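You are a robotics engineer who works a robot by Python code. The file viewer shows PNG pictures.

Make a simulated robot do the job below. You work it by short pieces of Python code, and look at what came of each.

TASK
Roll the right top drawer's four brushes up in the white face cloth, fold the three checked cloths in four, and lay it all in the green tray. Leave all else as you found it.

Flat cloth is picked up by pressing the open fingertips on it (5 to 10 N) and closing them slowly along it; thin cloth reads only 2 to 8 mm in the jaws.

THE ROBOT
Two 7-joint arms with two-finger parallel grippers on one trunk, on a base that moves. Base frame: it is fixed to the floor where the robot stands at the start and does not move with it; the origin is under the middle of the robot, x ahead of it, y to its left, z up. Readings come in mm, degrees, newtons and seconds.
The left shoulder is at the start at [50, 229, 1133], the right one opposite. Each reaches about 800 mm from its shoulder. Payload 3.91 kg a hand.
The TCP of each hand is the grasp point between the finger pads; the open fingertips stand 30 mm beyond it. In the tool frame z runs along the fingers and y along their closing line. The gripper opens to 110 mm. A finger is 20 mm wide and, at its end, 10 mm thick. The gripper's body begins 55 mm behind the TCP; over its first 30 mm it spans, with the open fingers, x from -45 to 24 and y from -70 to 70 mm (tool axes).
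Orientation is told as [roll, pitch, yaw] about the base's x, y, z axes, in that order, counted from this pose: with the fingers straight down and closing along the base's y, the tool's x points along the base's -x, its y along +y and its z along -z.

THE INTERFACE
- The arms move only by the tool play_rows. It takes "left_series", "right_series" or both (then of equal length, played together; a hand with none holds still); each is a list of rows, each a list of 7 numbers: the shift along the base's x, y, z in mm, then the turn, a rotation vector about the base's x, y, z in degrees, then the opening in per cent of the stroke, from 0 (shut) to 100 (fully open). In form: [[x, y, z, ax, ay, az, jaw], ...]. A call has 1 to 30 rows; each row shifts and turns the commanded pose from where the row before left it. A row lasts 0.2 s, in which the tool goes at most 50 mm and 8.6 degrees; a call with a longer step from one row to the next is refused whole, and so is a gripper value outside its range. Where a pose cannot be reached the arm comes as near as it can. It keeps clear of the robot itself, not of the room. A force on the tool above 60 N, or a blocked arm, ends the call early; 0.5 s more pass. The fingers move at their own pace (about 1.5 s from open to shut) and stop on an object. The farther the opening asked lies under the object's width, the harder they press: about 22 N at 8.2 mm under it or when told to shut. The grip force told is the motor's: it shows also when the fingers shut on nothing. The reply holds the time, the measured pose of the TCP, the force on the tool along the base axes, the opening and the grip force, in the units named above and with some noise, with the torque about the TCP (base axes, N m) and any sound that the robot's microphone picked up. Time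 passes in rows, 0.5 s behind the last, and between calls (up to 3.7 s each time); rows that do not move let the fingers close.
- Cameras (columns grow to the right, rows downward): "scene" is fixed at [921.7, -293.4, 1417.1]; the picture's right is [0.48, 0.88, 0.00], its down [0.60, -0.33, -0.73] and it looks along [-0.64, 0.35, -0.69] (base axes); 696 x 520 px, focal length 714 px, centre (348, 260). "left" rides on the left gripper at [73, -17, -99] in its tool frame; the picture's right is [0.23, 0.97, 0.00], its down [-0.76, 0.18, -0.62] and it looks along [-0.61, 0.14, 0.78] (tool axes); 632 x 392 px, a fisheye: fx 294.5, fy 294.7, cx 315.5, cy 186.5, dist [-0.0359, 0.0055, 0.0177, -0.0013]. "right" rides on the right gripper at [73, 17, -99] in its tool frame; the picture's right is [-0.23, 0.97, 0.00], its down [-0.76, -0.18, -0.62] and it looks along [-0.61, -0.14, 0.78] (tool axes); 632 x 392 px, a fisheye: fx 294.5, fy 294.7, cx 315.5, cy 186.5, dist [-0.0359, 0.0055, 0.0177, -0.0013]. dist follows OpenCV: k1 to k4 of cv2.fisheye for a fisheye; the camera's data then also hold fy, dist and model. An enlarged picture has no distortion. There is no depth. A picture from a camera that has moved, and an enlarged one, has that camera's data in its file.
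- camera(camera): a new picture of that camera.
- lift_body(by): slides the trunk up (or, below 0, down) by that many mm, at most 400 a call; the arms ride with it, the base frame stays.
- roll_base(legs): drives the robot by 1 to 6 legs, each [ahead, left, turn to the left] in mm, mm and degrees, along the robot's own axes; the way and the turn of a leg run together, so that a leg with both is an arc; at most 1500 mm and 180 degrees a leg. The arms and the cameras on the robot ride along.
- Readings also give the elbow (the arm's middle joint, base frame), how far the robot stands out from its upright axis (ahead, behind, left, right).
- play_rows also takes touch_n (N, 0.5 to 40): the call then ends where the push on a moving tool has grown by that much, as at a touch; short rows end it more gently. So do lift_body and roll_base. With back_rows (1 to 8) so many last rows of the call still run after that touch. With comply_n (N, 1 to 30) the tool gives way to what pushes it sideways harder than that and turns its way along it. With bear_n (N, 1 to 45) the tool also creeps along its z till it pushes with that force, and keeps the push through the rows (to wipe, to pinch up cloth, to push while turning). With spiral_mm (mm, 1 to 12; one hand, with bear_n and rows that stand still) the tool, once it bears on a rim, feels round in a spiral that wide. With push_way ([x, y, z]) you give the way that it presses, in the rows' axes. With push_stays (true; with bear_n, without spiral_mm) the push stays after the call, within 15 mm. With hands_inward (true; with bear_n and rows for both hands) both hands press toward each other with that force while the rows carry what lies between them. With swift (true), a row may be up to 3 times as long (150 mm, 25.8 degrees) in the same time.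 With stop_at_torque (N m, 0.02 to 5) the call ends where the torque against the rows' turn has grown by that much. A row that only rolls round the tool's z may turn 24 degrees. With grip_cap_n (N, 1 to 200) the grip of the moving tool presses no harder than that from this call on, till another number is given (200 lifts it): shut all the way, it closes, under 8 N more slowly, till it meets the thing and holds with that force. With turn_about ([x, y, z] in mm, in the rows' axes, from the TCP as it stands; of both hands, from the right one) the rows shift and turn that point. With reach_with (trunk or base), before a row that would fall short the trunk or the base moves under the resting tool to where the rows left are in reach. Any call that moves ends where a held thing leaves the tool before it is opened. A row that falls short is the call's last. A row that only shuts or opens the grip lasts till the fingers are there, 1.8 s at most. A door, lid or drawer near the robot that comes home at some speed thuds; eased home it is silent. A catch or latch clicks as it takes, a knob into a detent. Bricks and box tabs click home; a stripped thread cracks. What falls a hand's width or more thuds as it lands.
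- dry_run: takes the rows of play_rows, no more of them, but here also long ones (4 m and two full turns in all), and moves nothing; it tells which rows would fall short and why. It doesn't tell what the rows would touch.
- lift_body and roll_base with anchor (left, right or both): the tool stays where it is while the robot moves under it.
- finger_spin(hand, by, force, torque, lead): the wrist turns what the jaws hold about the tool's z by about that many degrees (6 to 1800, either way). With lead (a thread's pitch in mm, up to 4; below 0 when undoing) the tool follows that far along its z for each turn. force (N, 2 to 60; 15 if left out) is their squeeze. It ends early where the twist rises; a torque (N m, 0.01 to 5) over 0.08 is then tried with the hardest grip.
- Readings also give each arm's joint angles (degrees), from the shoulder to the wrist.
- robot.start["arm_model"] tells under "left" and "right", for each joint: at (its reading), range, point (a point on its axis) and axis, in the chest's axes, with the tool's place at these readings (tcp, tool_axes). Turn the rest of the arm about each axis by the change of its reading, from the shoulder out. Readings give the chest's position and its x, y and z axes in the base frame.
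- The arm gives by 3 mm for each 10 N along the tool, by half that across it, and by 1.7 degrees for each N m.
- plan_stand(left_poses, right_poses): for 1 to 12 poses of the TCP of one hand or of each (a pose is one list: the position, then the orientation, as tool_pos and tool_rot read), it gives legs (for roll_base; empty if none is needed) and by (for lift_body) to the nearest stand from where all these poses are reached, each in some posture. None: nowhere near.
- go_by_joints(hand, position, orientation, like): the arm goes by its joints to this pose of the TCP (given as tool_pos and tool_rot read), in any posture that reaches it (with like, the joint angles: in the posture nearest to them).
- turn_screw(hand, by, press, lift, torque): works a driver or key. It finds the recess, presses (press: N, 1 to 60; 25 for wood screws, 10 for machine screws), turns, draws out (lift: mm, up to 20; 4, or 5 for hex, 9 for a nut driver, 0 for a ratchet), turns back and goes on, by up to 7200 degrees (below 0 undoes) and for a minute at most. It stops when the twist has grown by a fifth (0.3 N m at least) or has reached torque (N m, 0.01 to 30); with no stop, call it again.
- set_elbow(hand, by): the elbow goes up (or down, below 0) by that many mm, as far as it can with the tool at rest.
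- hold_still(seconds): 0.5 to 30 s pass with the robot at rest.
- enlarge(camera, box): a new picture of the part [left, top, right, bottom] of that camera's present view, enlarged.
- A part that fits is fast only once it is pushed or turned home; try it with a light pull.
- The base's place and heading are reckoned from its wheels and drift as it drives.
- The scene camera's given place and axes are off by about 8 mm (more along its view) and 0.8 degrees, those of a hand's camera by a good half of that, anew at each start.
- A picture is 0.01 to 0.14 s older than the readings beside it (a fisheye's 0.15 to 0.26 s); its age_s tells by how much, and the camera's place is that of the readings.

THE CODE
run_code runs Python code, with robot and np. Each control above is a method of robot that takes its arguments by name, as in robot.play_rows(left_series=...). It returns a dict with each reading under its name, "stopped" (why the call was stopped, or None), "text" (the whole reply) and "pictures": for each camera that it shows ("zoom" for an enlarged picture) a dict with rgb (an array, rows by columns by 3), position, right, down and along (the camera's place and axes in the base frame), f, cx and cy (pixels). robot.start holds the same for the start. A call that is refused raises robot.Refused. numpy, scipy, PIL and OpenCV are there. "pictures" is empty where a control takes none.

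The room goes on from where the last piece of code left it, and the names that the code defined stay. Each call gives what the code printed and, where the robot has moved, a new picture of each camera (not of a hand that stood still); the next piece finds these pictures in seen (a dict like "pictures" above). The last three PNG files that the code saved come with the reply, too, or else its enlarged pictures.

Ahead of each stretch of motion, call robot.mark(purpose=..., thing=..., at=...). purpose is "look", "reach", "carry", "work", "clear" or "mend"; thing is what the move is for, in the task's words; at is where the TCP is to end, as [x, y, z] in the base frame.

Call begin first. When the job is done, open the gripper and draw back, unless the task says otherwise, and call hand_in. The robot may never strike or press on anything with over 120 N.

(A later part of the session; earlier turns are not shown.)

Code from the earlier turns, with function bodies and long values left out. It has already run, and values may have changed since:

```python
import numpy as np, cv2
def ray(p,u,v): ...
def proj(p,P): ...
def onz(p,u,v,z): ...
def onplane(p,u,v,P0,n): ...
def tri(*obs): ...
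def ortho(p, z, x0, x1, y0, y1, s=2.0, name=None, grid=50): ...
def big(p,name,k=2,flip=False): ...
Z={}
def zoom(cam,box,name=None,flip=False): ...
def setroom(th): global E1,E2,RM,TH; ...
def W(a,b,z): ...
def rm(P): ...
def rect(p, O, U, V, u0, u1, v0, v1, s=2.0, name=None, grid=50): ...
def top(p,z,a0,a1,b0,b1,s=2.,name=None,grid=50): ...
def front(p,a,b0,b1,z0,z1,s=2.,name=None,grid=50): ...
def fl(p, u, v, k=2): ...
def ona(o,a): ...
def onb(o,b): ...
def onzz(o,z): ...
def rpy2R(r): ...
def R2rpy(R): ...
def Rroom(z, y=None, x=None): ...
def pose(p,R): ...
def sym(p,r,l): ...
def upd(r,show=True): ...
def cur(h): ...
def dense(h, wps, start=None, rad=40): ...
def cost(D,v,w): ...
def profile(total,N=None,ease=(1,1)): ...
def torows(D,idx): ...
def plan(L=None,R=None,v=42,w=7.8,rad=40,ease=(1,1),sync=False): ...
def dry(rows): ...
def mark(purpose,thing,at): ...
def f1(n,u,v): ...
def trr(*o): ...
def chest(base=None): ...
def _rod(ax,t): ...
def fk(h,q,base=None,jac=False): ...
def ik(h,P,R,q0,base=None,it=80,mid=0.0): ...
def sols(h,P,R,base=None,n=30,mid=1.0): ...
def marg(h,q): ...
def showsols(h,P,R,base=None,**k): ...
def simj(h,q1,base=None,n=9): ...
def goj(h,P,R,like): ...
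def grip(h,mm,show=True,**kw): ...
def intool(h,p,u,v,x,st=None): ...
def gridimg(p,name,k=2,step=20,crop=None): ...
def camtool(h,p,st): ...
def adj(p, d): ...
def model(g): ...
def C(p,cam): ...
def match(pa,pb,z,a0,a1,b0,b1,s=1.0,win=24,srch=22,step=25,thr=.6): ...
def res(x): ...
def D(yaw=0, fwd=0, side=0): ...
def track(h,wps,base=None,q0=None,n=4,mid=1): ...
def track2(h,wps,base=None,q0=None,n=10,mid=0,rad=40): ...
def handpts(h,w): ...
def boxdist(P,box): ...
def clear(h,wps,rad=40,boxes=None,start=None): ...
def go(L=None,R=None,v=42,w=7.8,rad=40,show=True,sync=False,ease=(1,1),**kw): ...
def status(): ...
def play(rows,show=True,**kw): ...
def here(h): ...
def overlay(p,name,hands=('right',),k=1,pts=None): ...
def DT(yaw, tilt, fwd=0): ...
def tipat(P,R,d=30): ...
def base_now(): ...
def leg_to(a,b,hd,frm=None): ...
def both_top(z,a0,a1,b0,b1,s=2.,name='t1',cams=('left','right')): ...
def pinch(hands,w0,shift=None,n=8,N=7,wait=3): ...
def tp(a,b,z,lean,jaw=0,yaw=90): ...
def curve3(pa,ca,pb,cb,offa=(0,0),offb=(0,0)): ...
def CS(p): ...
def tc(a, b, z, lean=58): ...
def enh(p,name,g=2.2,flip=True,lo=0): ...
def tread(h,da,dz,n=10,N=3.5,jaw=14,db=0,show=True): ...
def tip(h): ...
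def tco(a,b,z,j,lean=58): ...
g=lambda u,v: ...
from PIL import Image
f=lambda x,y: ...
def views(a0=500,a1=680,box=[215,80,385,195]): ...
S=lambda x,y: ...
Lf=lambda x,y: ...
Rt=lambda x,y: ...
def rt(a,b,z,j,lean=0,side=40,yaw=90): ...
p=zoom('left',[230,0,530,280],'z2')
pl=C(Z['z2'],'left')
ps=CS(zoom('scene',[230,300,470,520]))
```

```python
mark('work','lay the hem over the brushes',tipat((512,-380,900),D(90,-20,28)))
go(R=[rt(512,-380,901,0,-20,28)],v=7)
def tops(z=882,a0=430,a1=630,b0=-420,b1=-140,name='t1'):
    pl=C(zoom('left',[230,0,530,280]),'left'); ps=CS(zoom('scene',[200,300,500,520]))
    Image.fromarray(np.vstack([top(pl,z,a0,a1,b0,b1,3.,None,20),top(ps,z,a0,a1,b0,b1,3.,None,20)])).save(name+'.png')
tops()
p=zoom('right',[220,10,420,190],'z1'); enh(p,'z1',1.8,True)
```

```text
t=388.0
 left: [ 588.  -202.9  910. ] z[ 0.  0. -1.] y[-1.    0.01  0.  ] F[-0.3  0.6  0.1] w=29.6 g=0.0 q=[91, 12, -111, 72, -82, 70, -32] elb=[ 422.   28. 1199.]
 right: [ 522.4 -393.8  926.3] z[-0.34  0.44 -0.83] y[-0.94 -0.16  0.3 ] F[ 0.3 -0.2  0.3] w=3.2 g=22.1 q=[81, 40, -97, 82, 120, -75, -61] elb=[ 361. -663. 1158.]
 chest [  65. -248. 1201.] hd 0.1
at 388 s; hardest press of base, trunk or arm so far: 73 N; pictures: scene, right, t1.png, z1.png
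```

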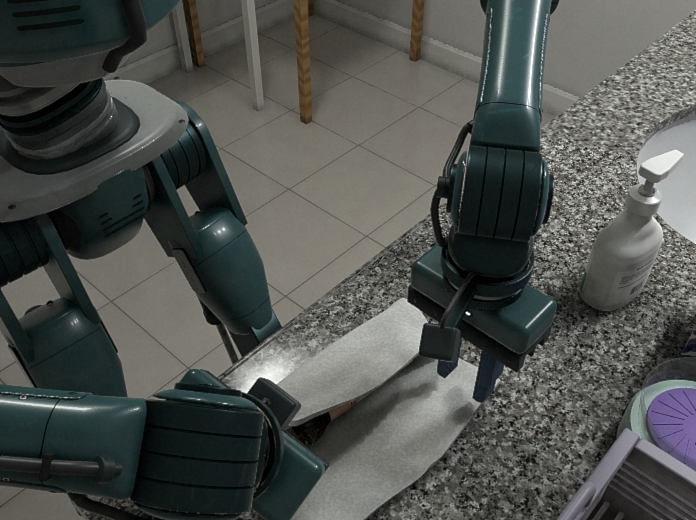

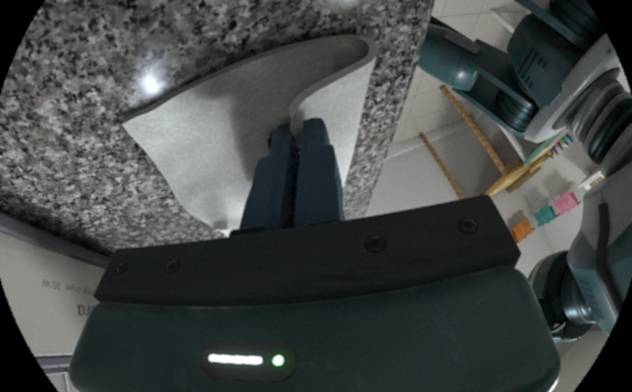

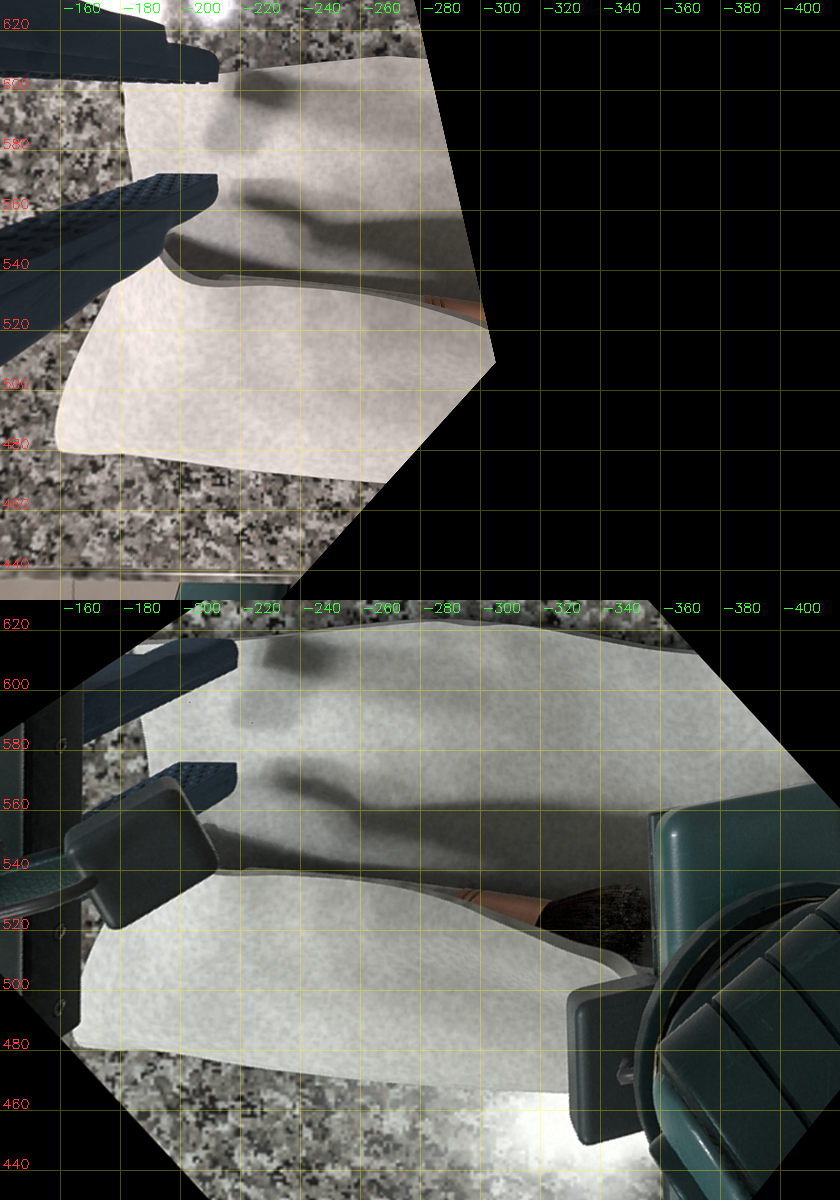

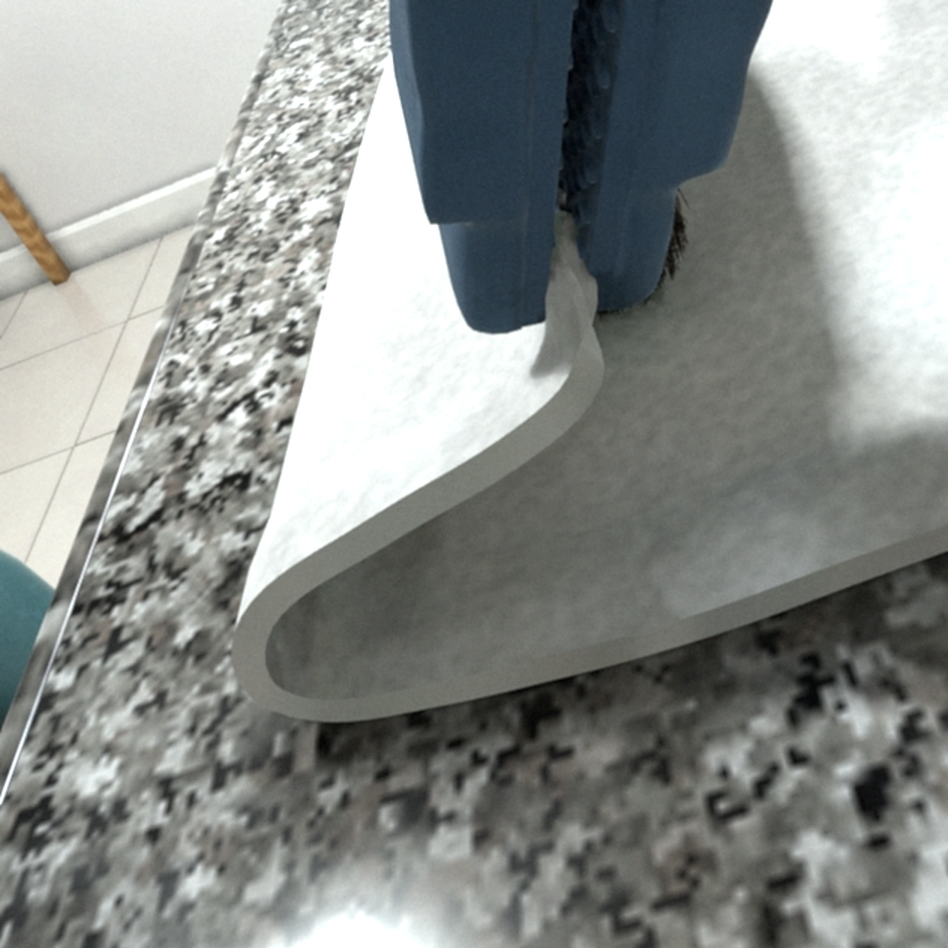

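```python
mark('reach','tail of the face cloth',(590,-380,912))
go(R=[rt(520,-381,897,0,-22,28)],v=7,show=False)
go(R=[rt(524,-384,899,30,-22,28),rt(535,-400,915,30,-15,22),rt(588,-384,915,22,0,4),rt(590,-381,884,20,0,3)],v=16,rad=15)
tops()
pr=C(zoom('right',[170,0,470,280],'z1'),'right'); enh(Z['z1'],'z1',1.6,True)
pl=C(zoom('left',[170,0,470,280]),'left')
Image.fromarray(np.vstack([top(pl,862,540,640,-440,-140,3.,None,20),top(pr,862,540,640,-440,-140,3.,None,20)])).save('t2.png')
```

```text
t=391.6
 left: [ 588.1 -202.8  909.9] z[ 0.  0. -1.] y[-1.  0.  0.] F[-0.5  0.4  0.2] w=29.6 g=0.1 q=[91, 12, -111, 72, -82, 71, -32] elb=[ 422.   28. 1197.]
 right: [ 589.6 -383.   913.6] z[-0.    0.05 -1.  ] y[-1. -0.  0.] F[ 0.5 -0.5  0.2] w=20.7 g=0.0 q=[90, 28, -107, 80, 95, -71, -39] elb=[ 398. -607. 1191.]
 chest [  65. -248. 1198.] hd 0.1
at 392 s; hardest press of base, trunk or arm so far: 73 N; pictures: scene, right, t1.png, z1.png, t2.png
```

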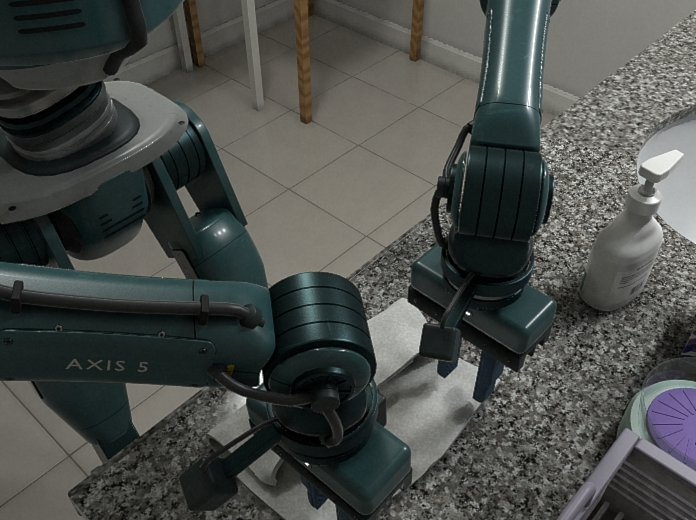

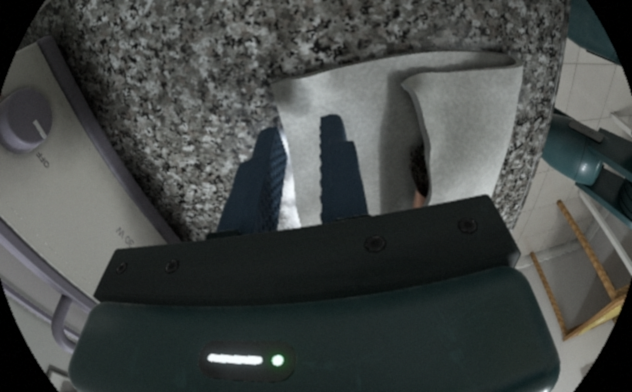

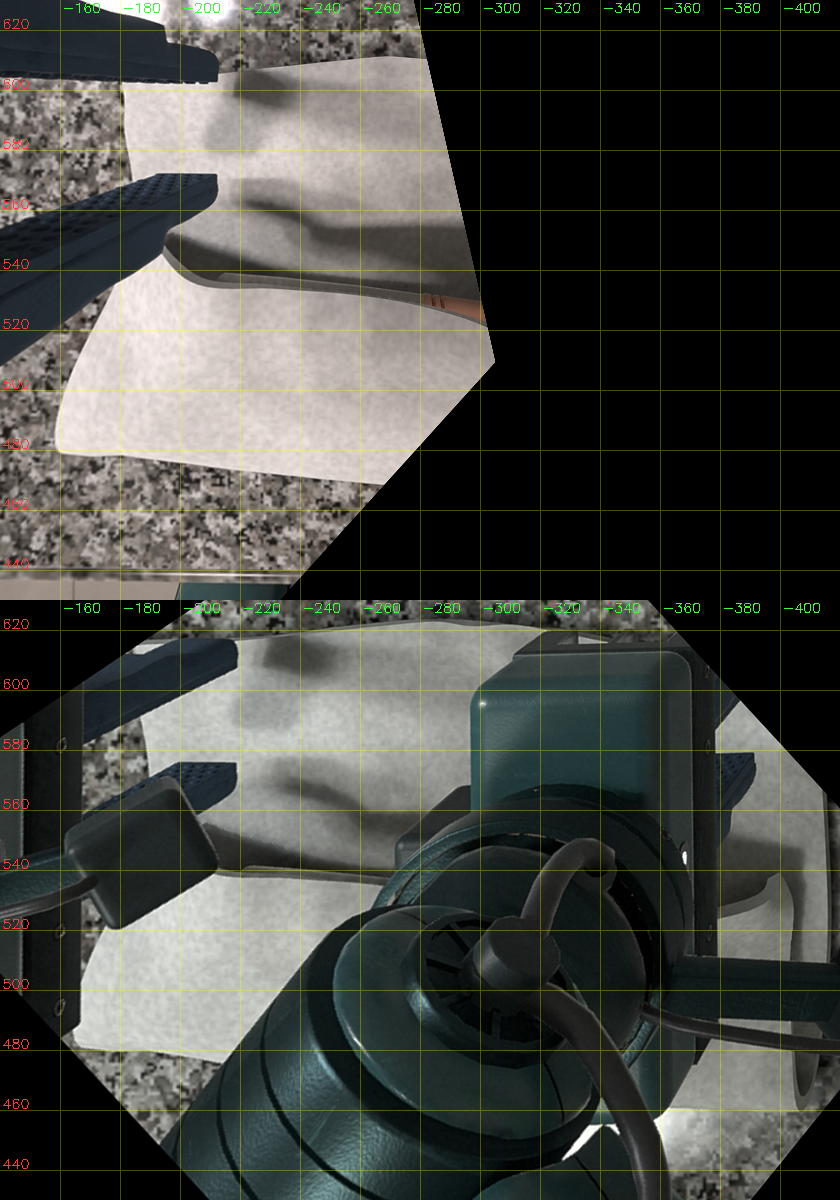

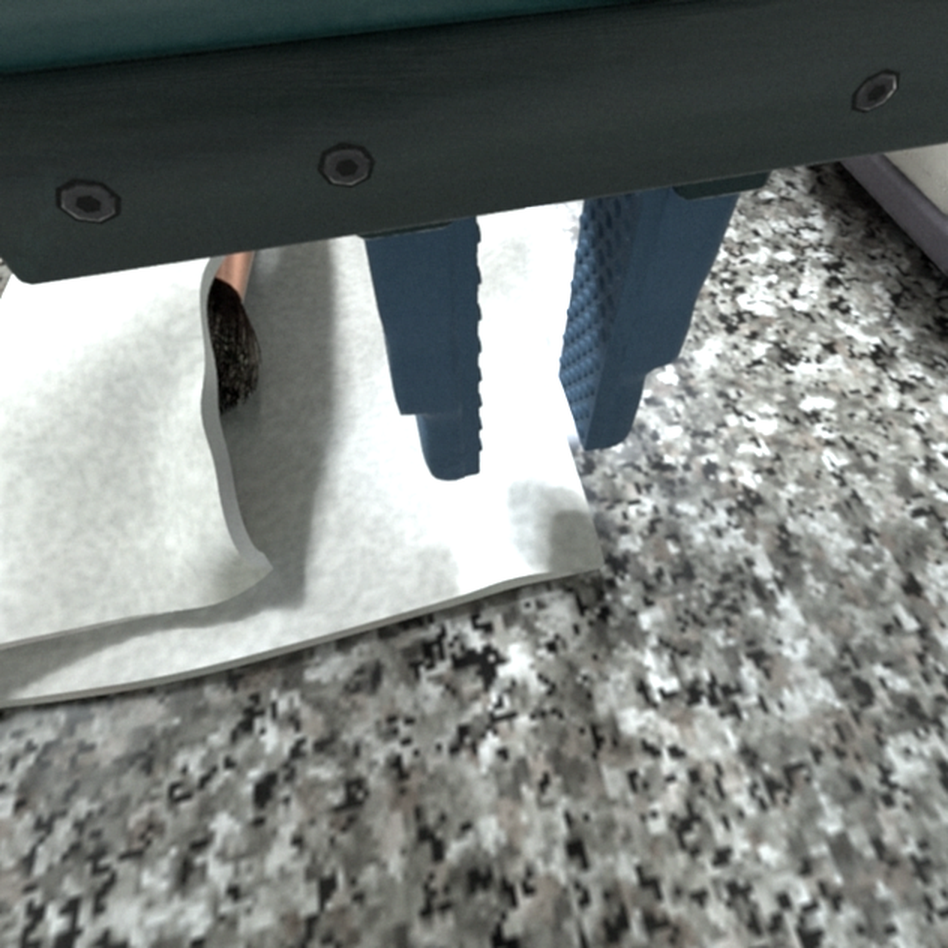

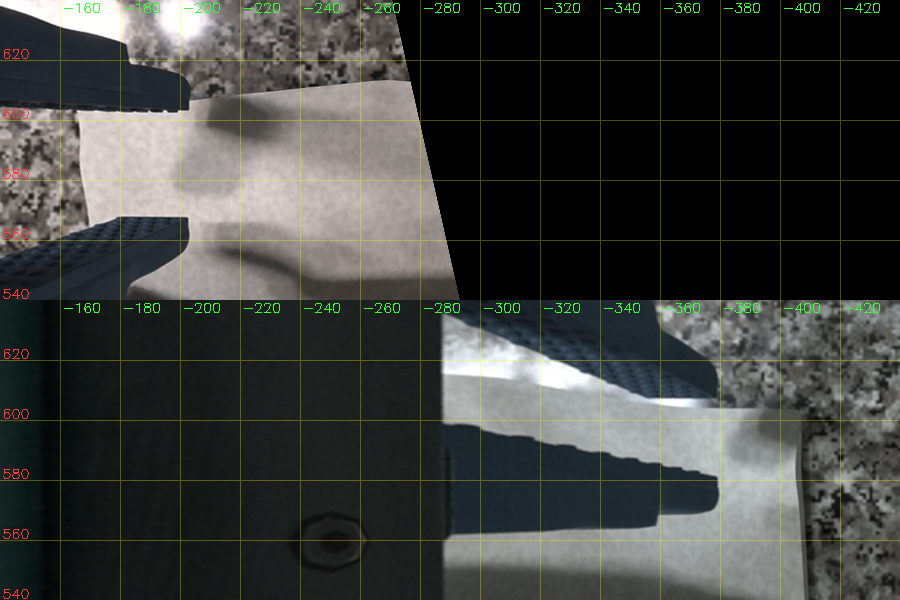

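```python
mark('reach','tail of the face cloth',(590,-290,892))
go(L=[tp(590.5,-204,864.5,0,20,91)],R=[rt(588.5,-379,864.5,20,0,0,90)],v=14,show=False)
r=pinch(['left','right'],20,shift=(-8,0,0),n=7,N=7,wait=3)
print(tip('left'),tip('right'))
p=zoom('right',[220,40,420,200],'z1'); enh(p,'z1',1.6,True)
p=zoom('left',[220,40,420,200],'z2'); enh(p,'z2',1.3,True)
```

```text
t=395.8
 left: [ 582.9 -205.   891.1] z[ 0.01  0.   -1.  ] y[-1.   -0.02 -0.01] F[ 0.7 -0.2  7.2] w=2.7 g=21.7 q=[89, 12, -112, 72, -84, 69, -30] elb=[ 422.   26. 1187.]
 right: [ 581.4 -378.4  892.6] z[ 0.01 -0.   -1.  ] y[-1.    0.   -0.01] F[1.7 0.4 5.7] w=3.6 g=13.0 q=[88, 26, -109, 81, 91, -70, -35] elb=[ 401. -597. 1182.]
 chest [  64. -248. 1198.] hd 0.1
[ 583.1 -204.9  861.1] [ 581.6 -378.4  862.6]
at 396 s; hardest press of base, trunk or arm so far: 73 N; pictures: scene, right, left, z1.png, z2.png
```

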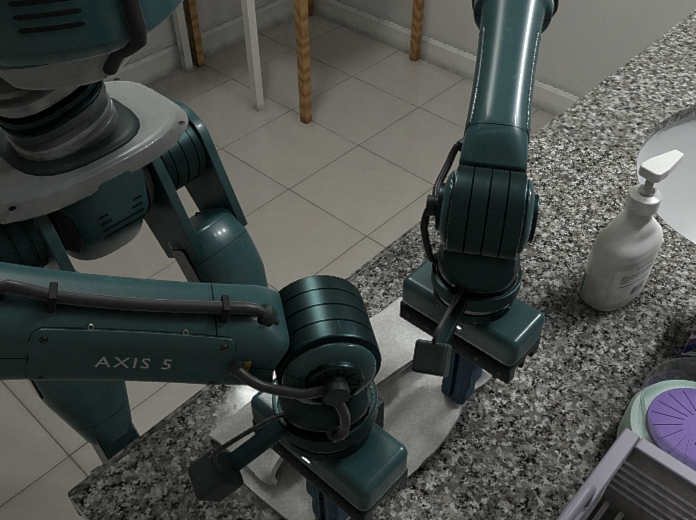

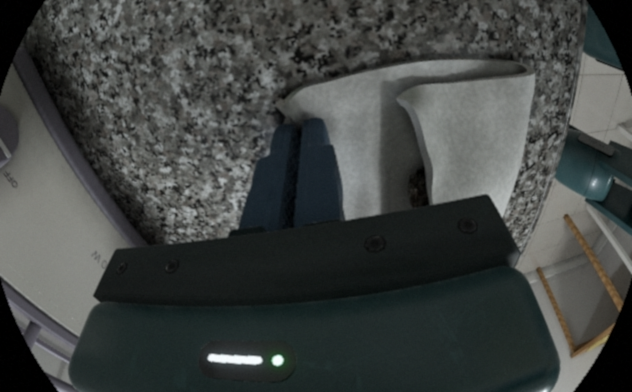

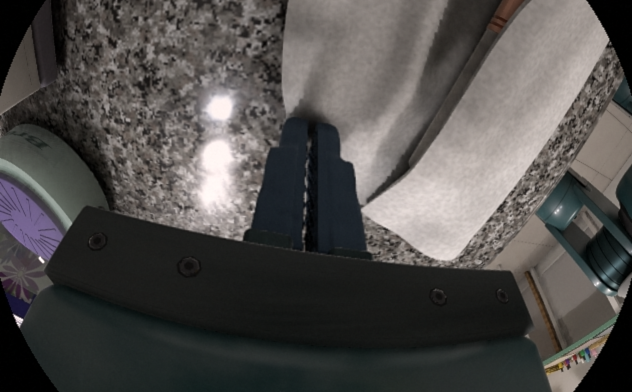

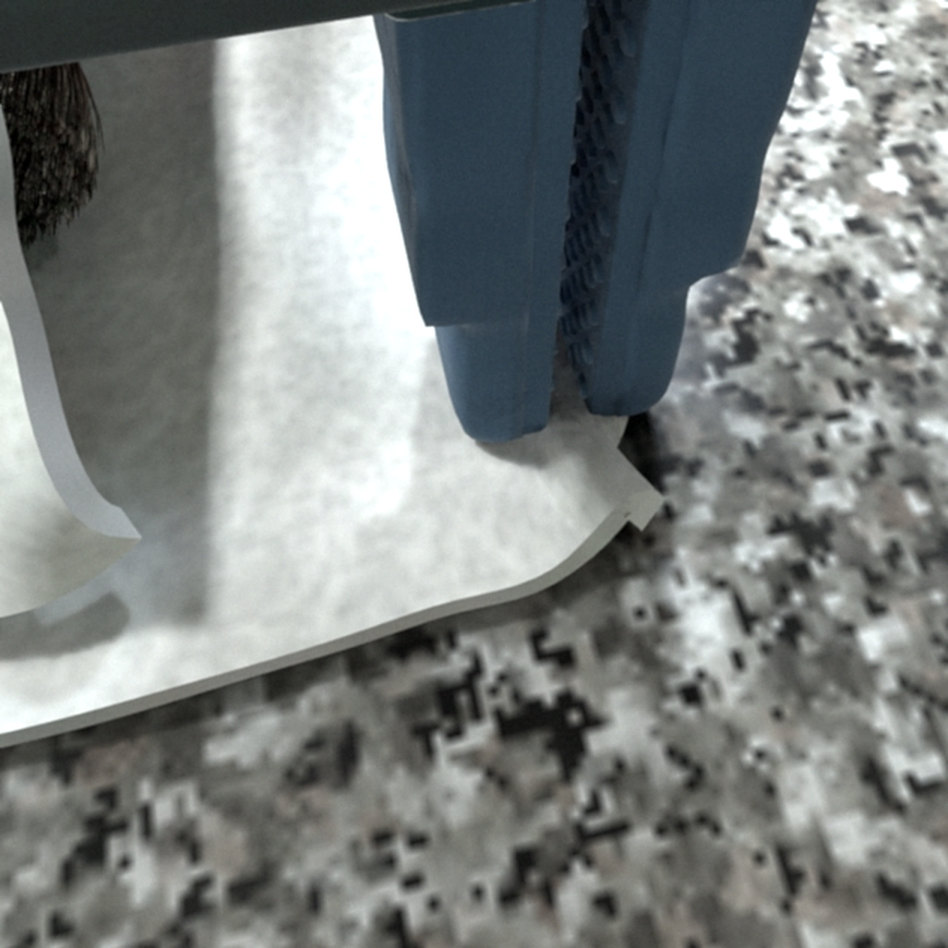

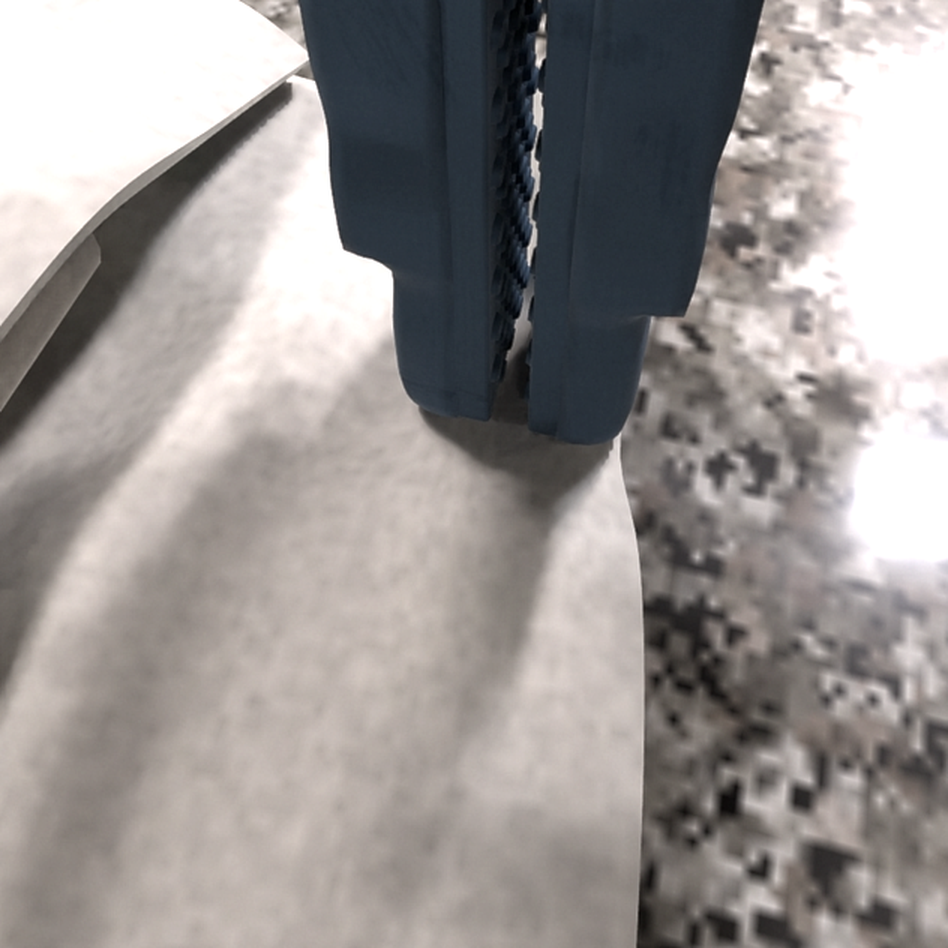

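```python
mark('work','wrap the tail over the brushes',(535,-290,935))
go(L=[tp(580,-204,880,8,0,90),tp(562,-202,905,25,0,90),tp(540,-200,914,38,0,90)],R=[tp(578,-378,882,8),tp(558,-376,910,25),tp(532,-374,921,38)],v=16,sync=True,rad=15)
p=zoom('right',[200,0,500,230],'z1'); enh(p,'z1',1.8,True)
p=zoom('left',[200,0,500,230],'z2'); enh(p,'z2',1.3,True)
```

```text
t=398.3
 left: [ 520.6 -199.7  934.6] z[ 0.61 -0.01 -0.79] y[-0.79  0.   -0.61] F[-0.7 -1.6  0.3] w=2.4 g=22.0 q=[99, 17, -123, 115, -136, 70, 25] elb=[ 413.   58. 1240.]
 right: [ 512.1 -374.5  941.5] z[ 0.61  0.   -0.79] y[-0.79  0.01 -0.61] F[ 0.5  1.7 -0.3] w=3.1 g=22.1 q=[93, 38, -116, 125, 37, -72, 13] elb=[ 371. -652. 1206.]
 chest [  65. -248. 1203.] hd 0.1
at 398 s; hardest press of base, trunk or arm so far: 73 N; pictures: scene, right, left, z1.png, z2.png
```

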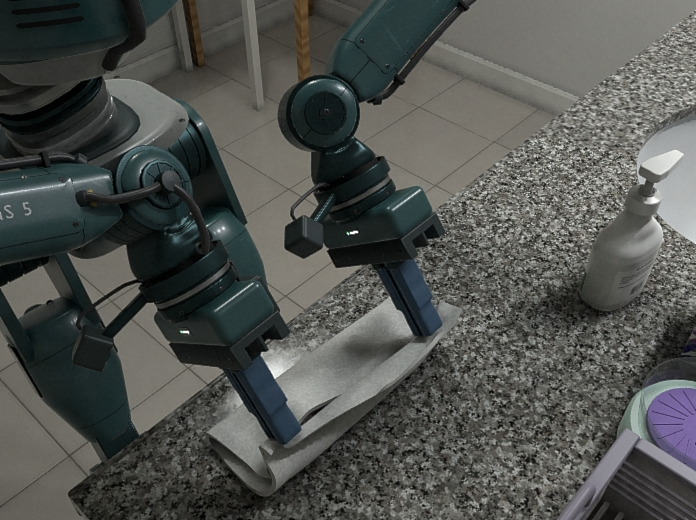

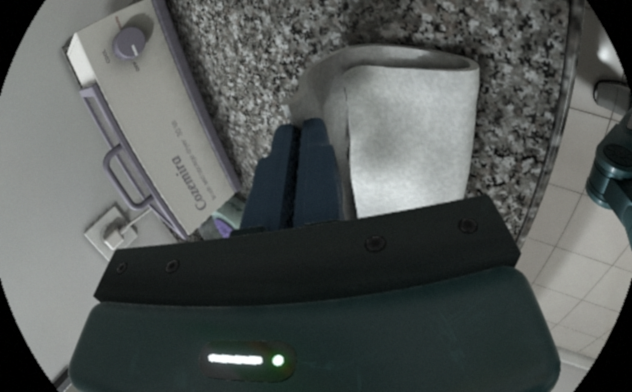

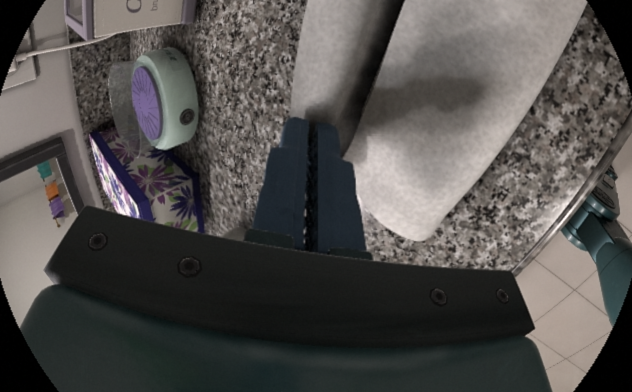

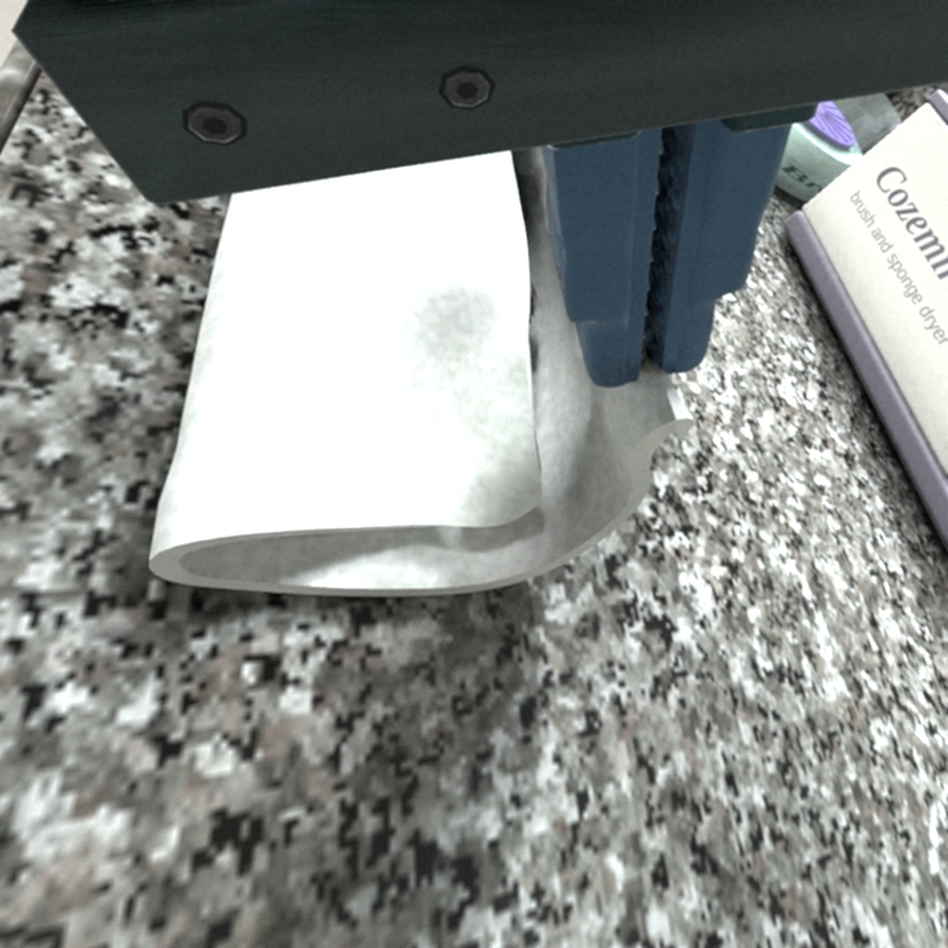

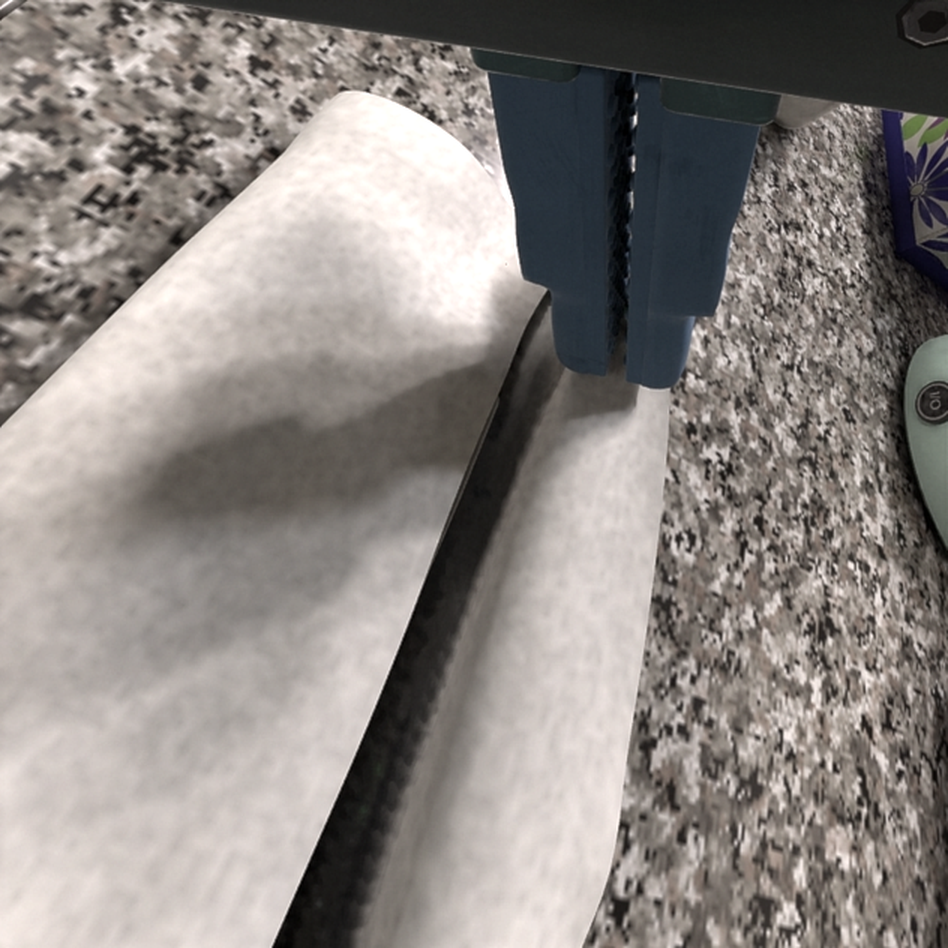

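```python
mark('work','wrap the tail over the brushes',(478,-290,922))
go(L=[tp(522,-199,914,48),tp(503,-198,905,56)],R=[tp(512,-373,919,48),tp(490,-372,906,56)],v=10,sync=True,rad=12)
p=zoom('right',[200,0,500,230],'z1'); enh(p,'z1',1.8,True)
p=zoom('left',[200,0,500,230],'z2'); enh(p,'z2',1.3,True)
p=zoom('scene',[190,280,470,510],'z3'); enh(p,'z3',1.6,False)
```

```text
t=400.2
 left: [ 478.1 -198.2  920.9] z[ 0.83  0.   -0.56] y[-0.56  0.   -0.83] F[-0.6 -1.6  0.6] w=2.4 g=21.9 q=[93, 10, -131, 123, -159, 91, 44] elb=[ 423.   22. 1204.]
 right: [ 465.2 -371.8  922.5] z[ 0.83 -0.   -0.56] y[-0.56 -0.   -0.83] F[ 1.4  1.8 -0.1] w=3.1 g=22.3 q=[83, 34, -126, 133, 4, -92, 29] elb=[ 380. -634. 1157.]
 chest [  65. -248. 1202.] hd 0.1
at 400 s; hardest press of base, trunk or arm so far: 73 N; pictures: scene, right, left, z1.png, z2.png, z3.png
```

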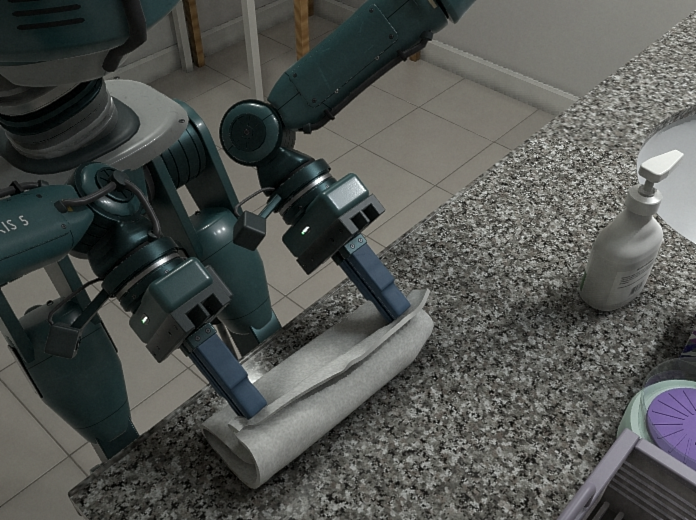

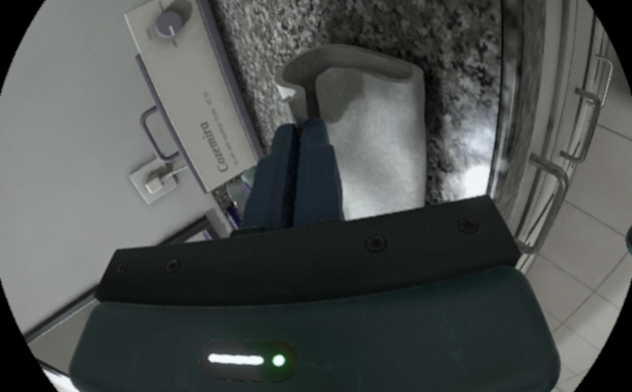

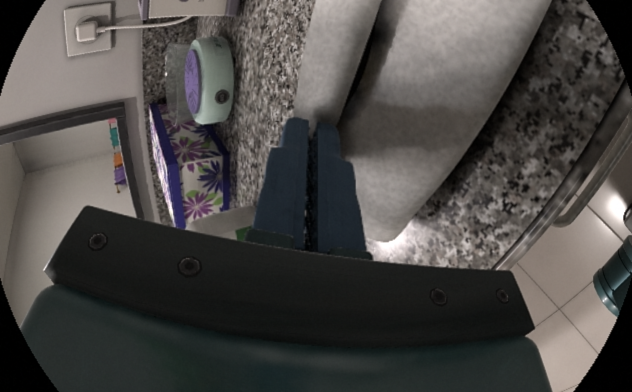

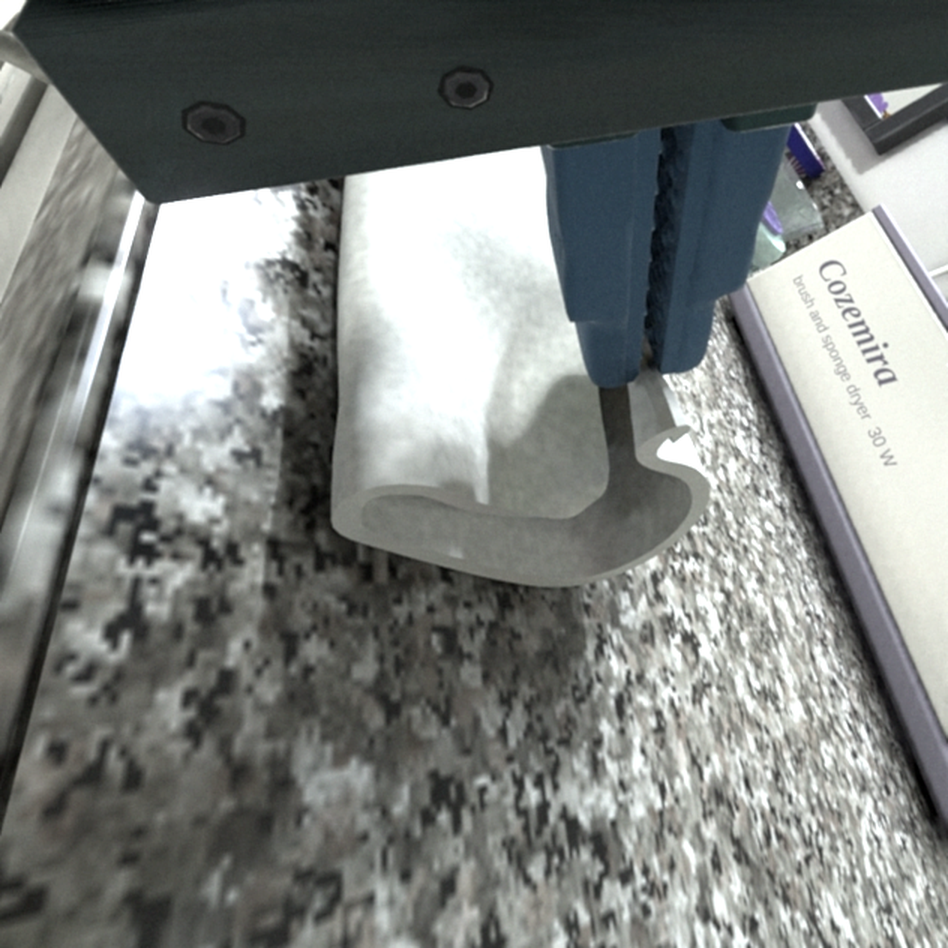

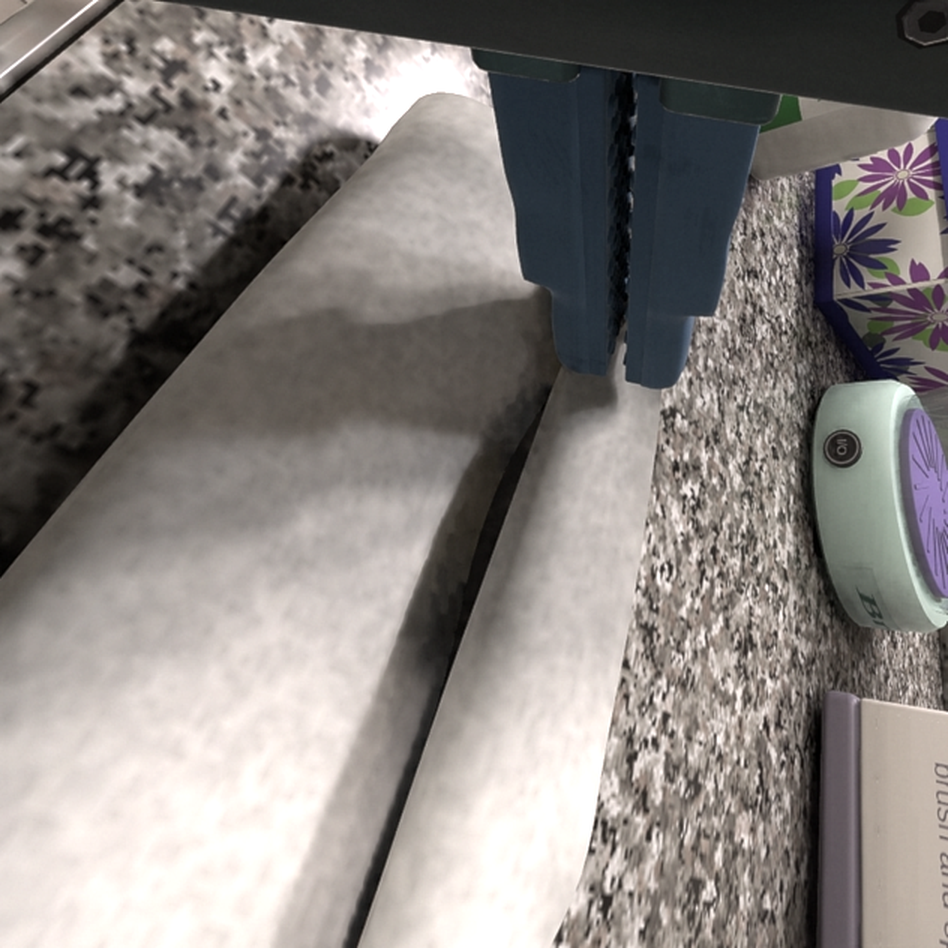

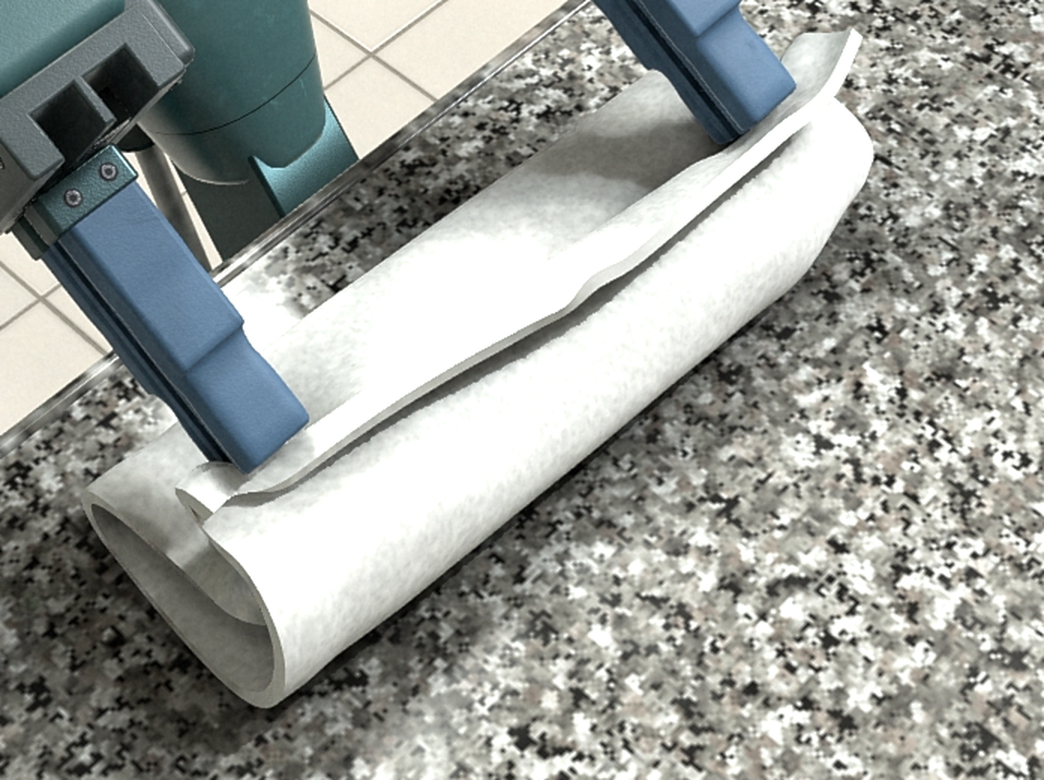

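```python
ps=CS(Z['z3']); pl=C(zoom('left',[250,0,560,280]),'left'); pr=C(zoom('right',[200,0,500,280]),'right')
Image.fromarray(np.vstack([top(ps,876,440,570,-420,-140,3.,None,20),top(ps,905,440,570,-420,-140,3.,None,20),top(pl,876,440,570,-420,-140,3.,None,20),top(pr,876,440,570,-420,-140,3.,None,20)])).save('t1.png')
p=zoom('scene',[195,405,285,500],'z1'); enh(p,'z1',2.2,False)
p=zoom('right',[265,30,385,130],'z2'); enh(p,'z2',2.8,True)
```

```text
at 400 s; hardest press of base, trunk or arm so far: 73 N; pictures: t1.png, z1.png, z2.png
```

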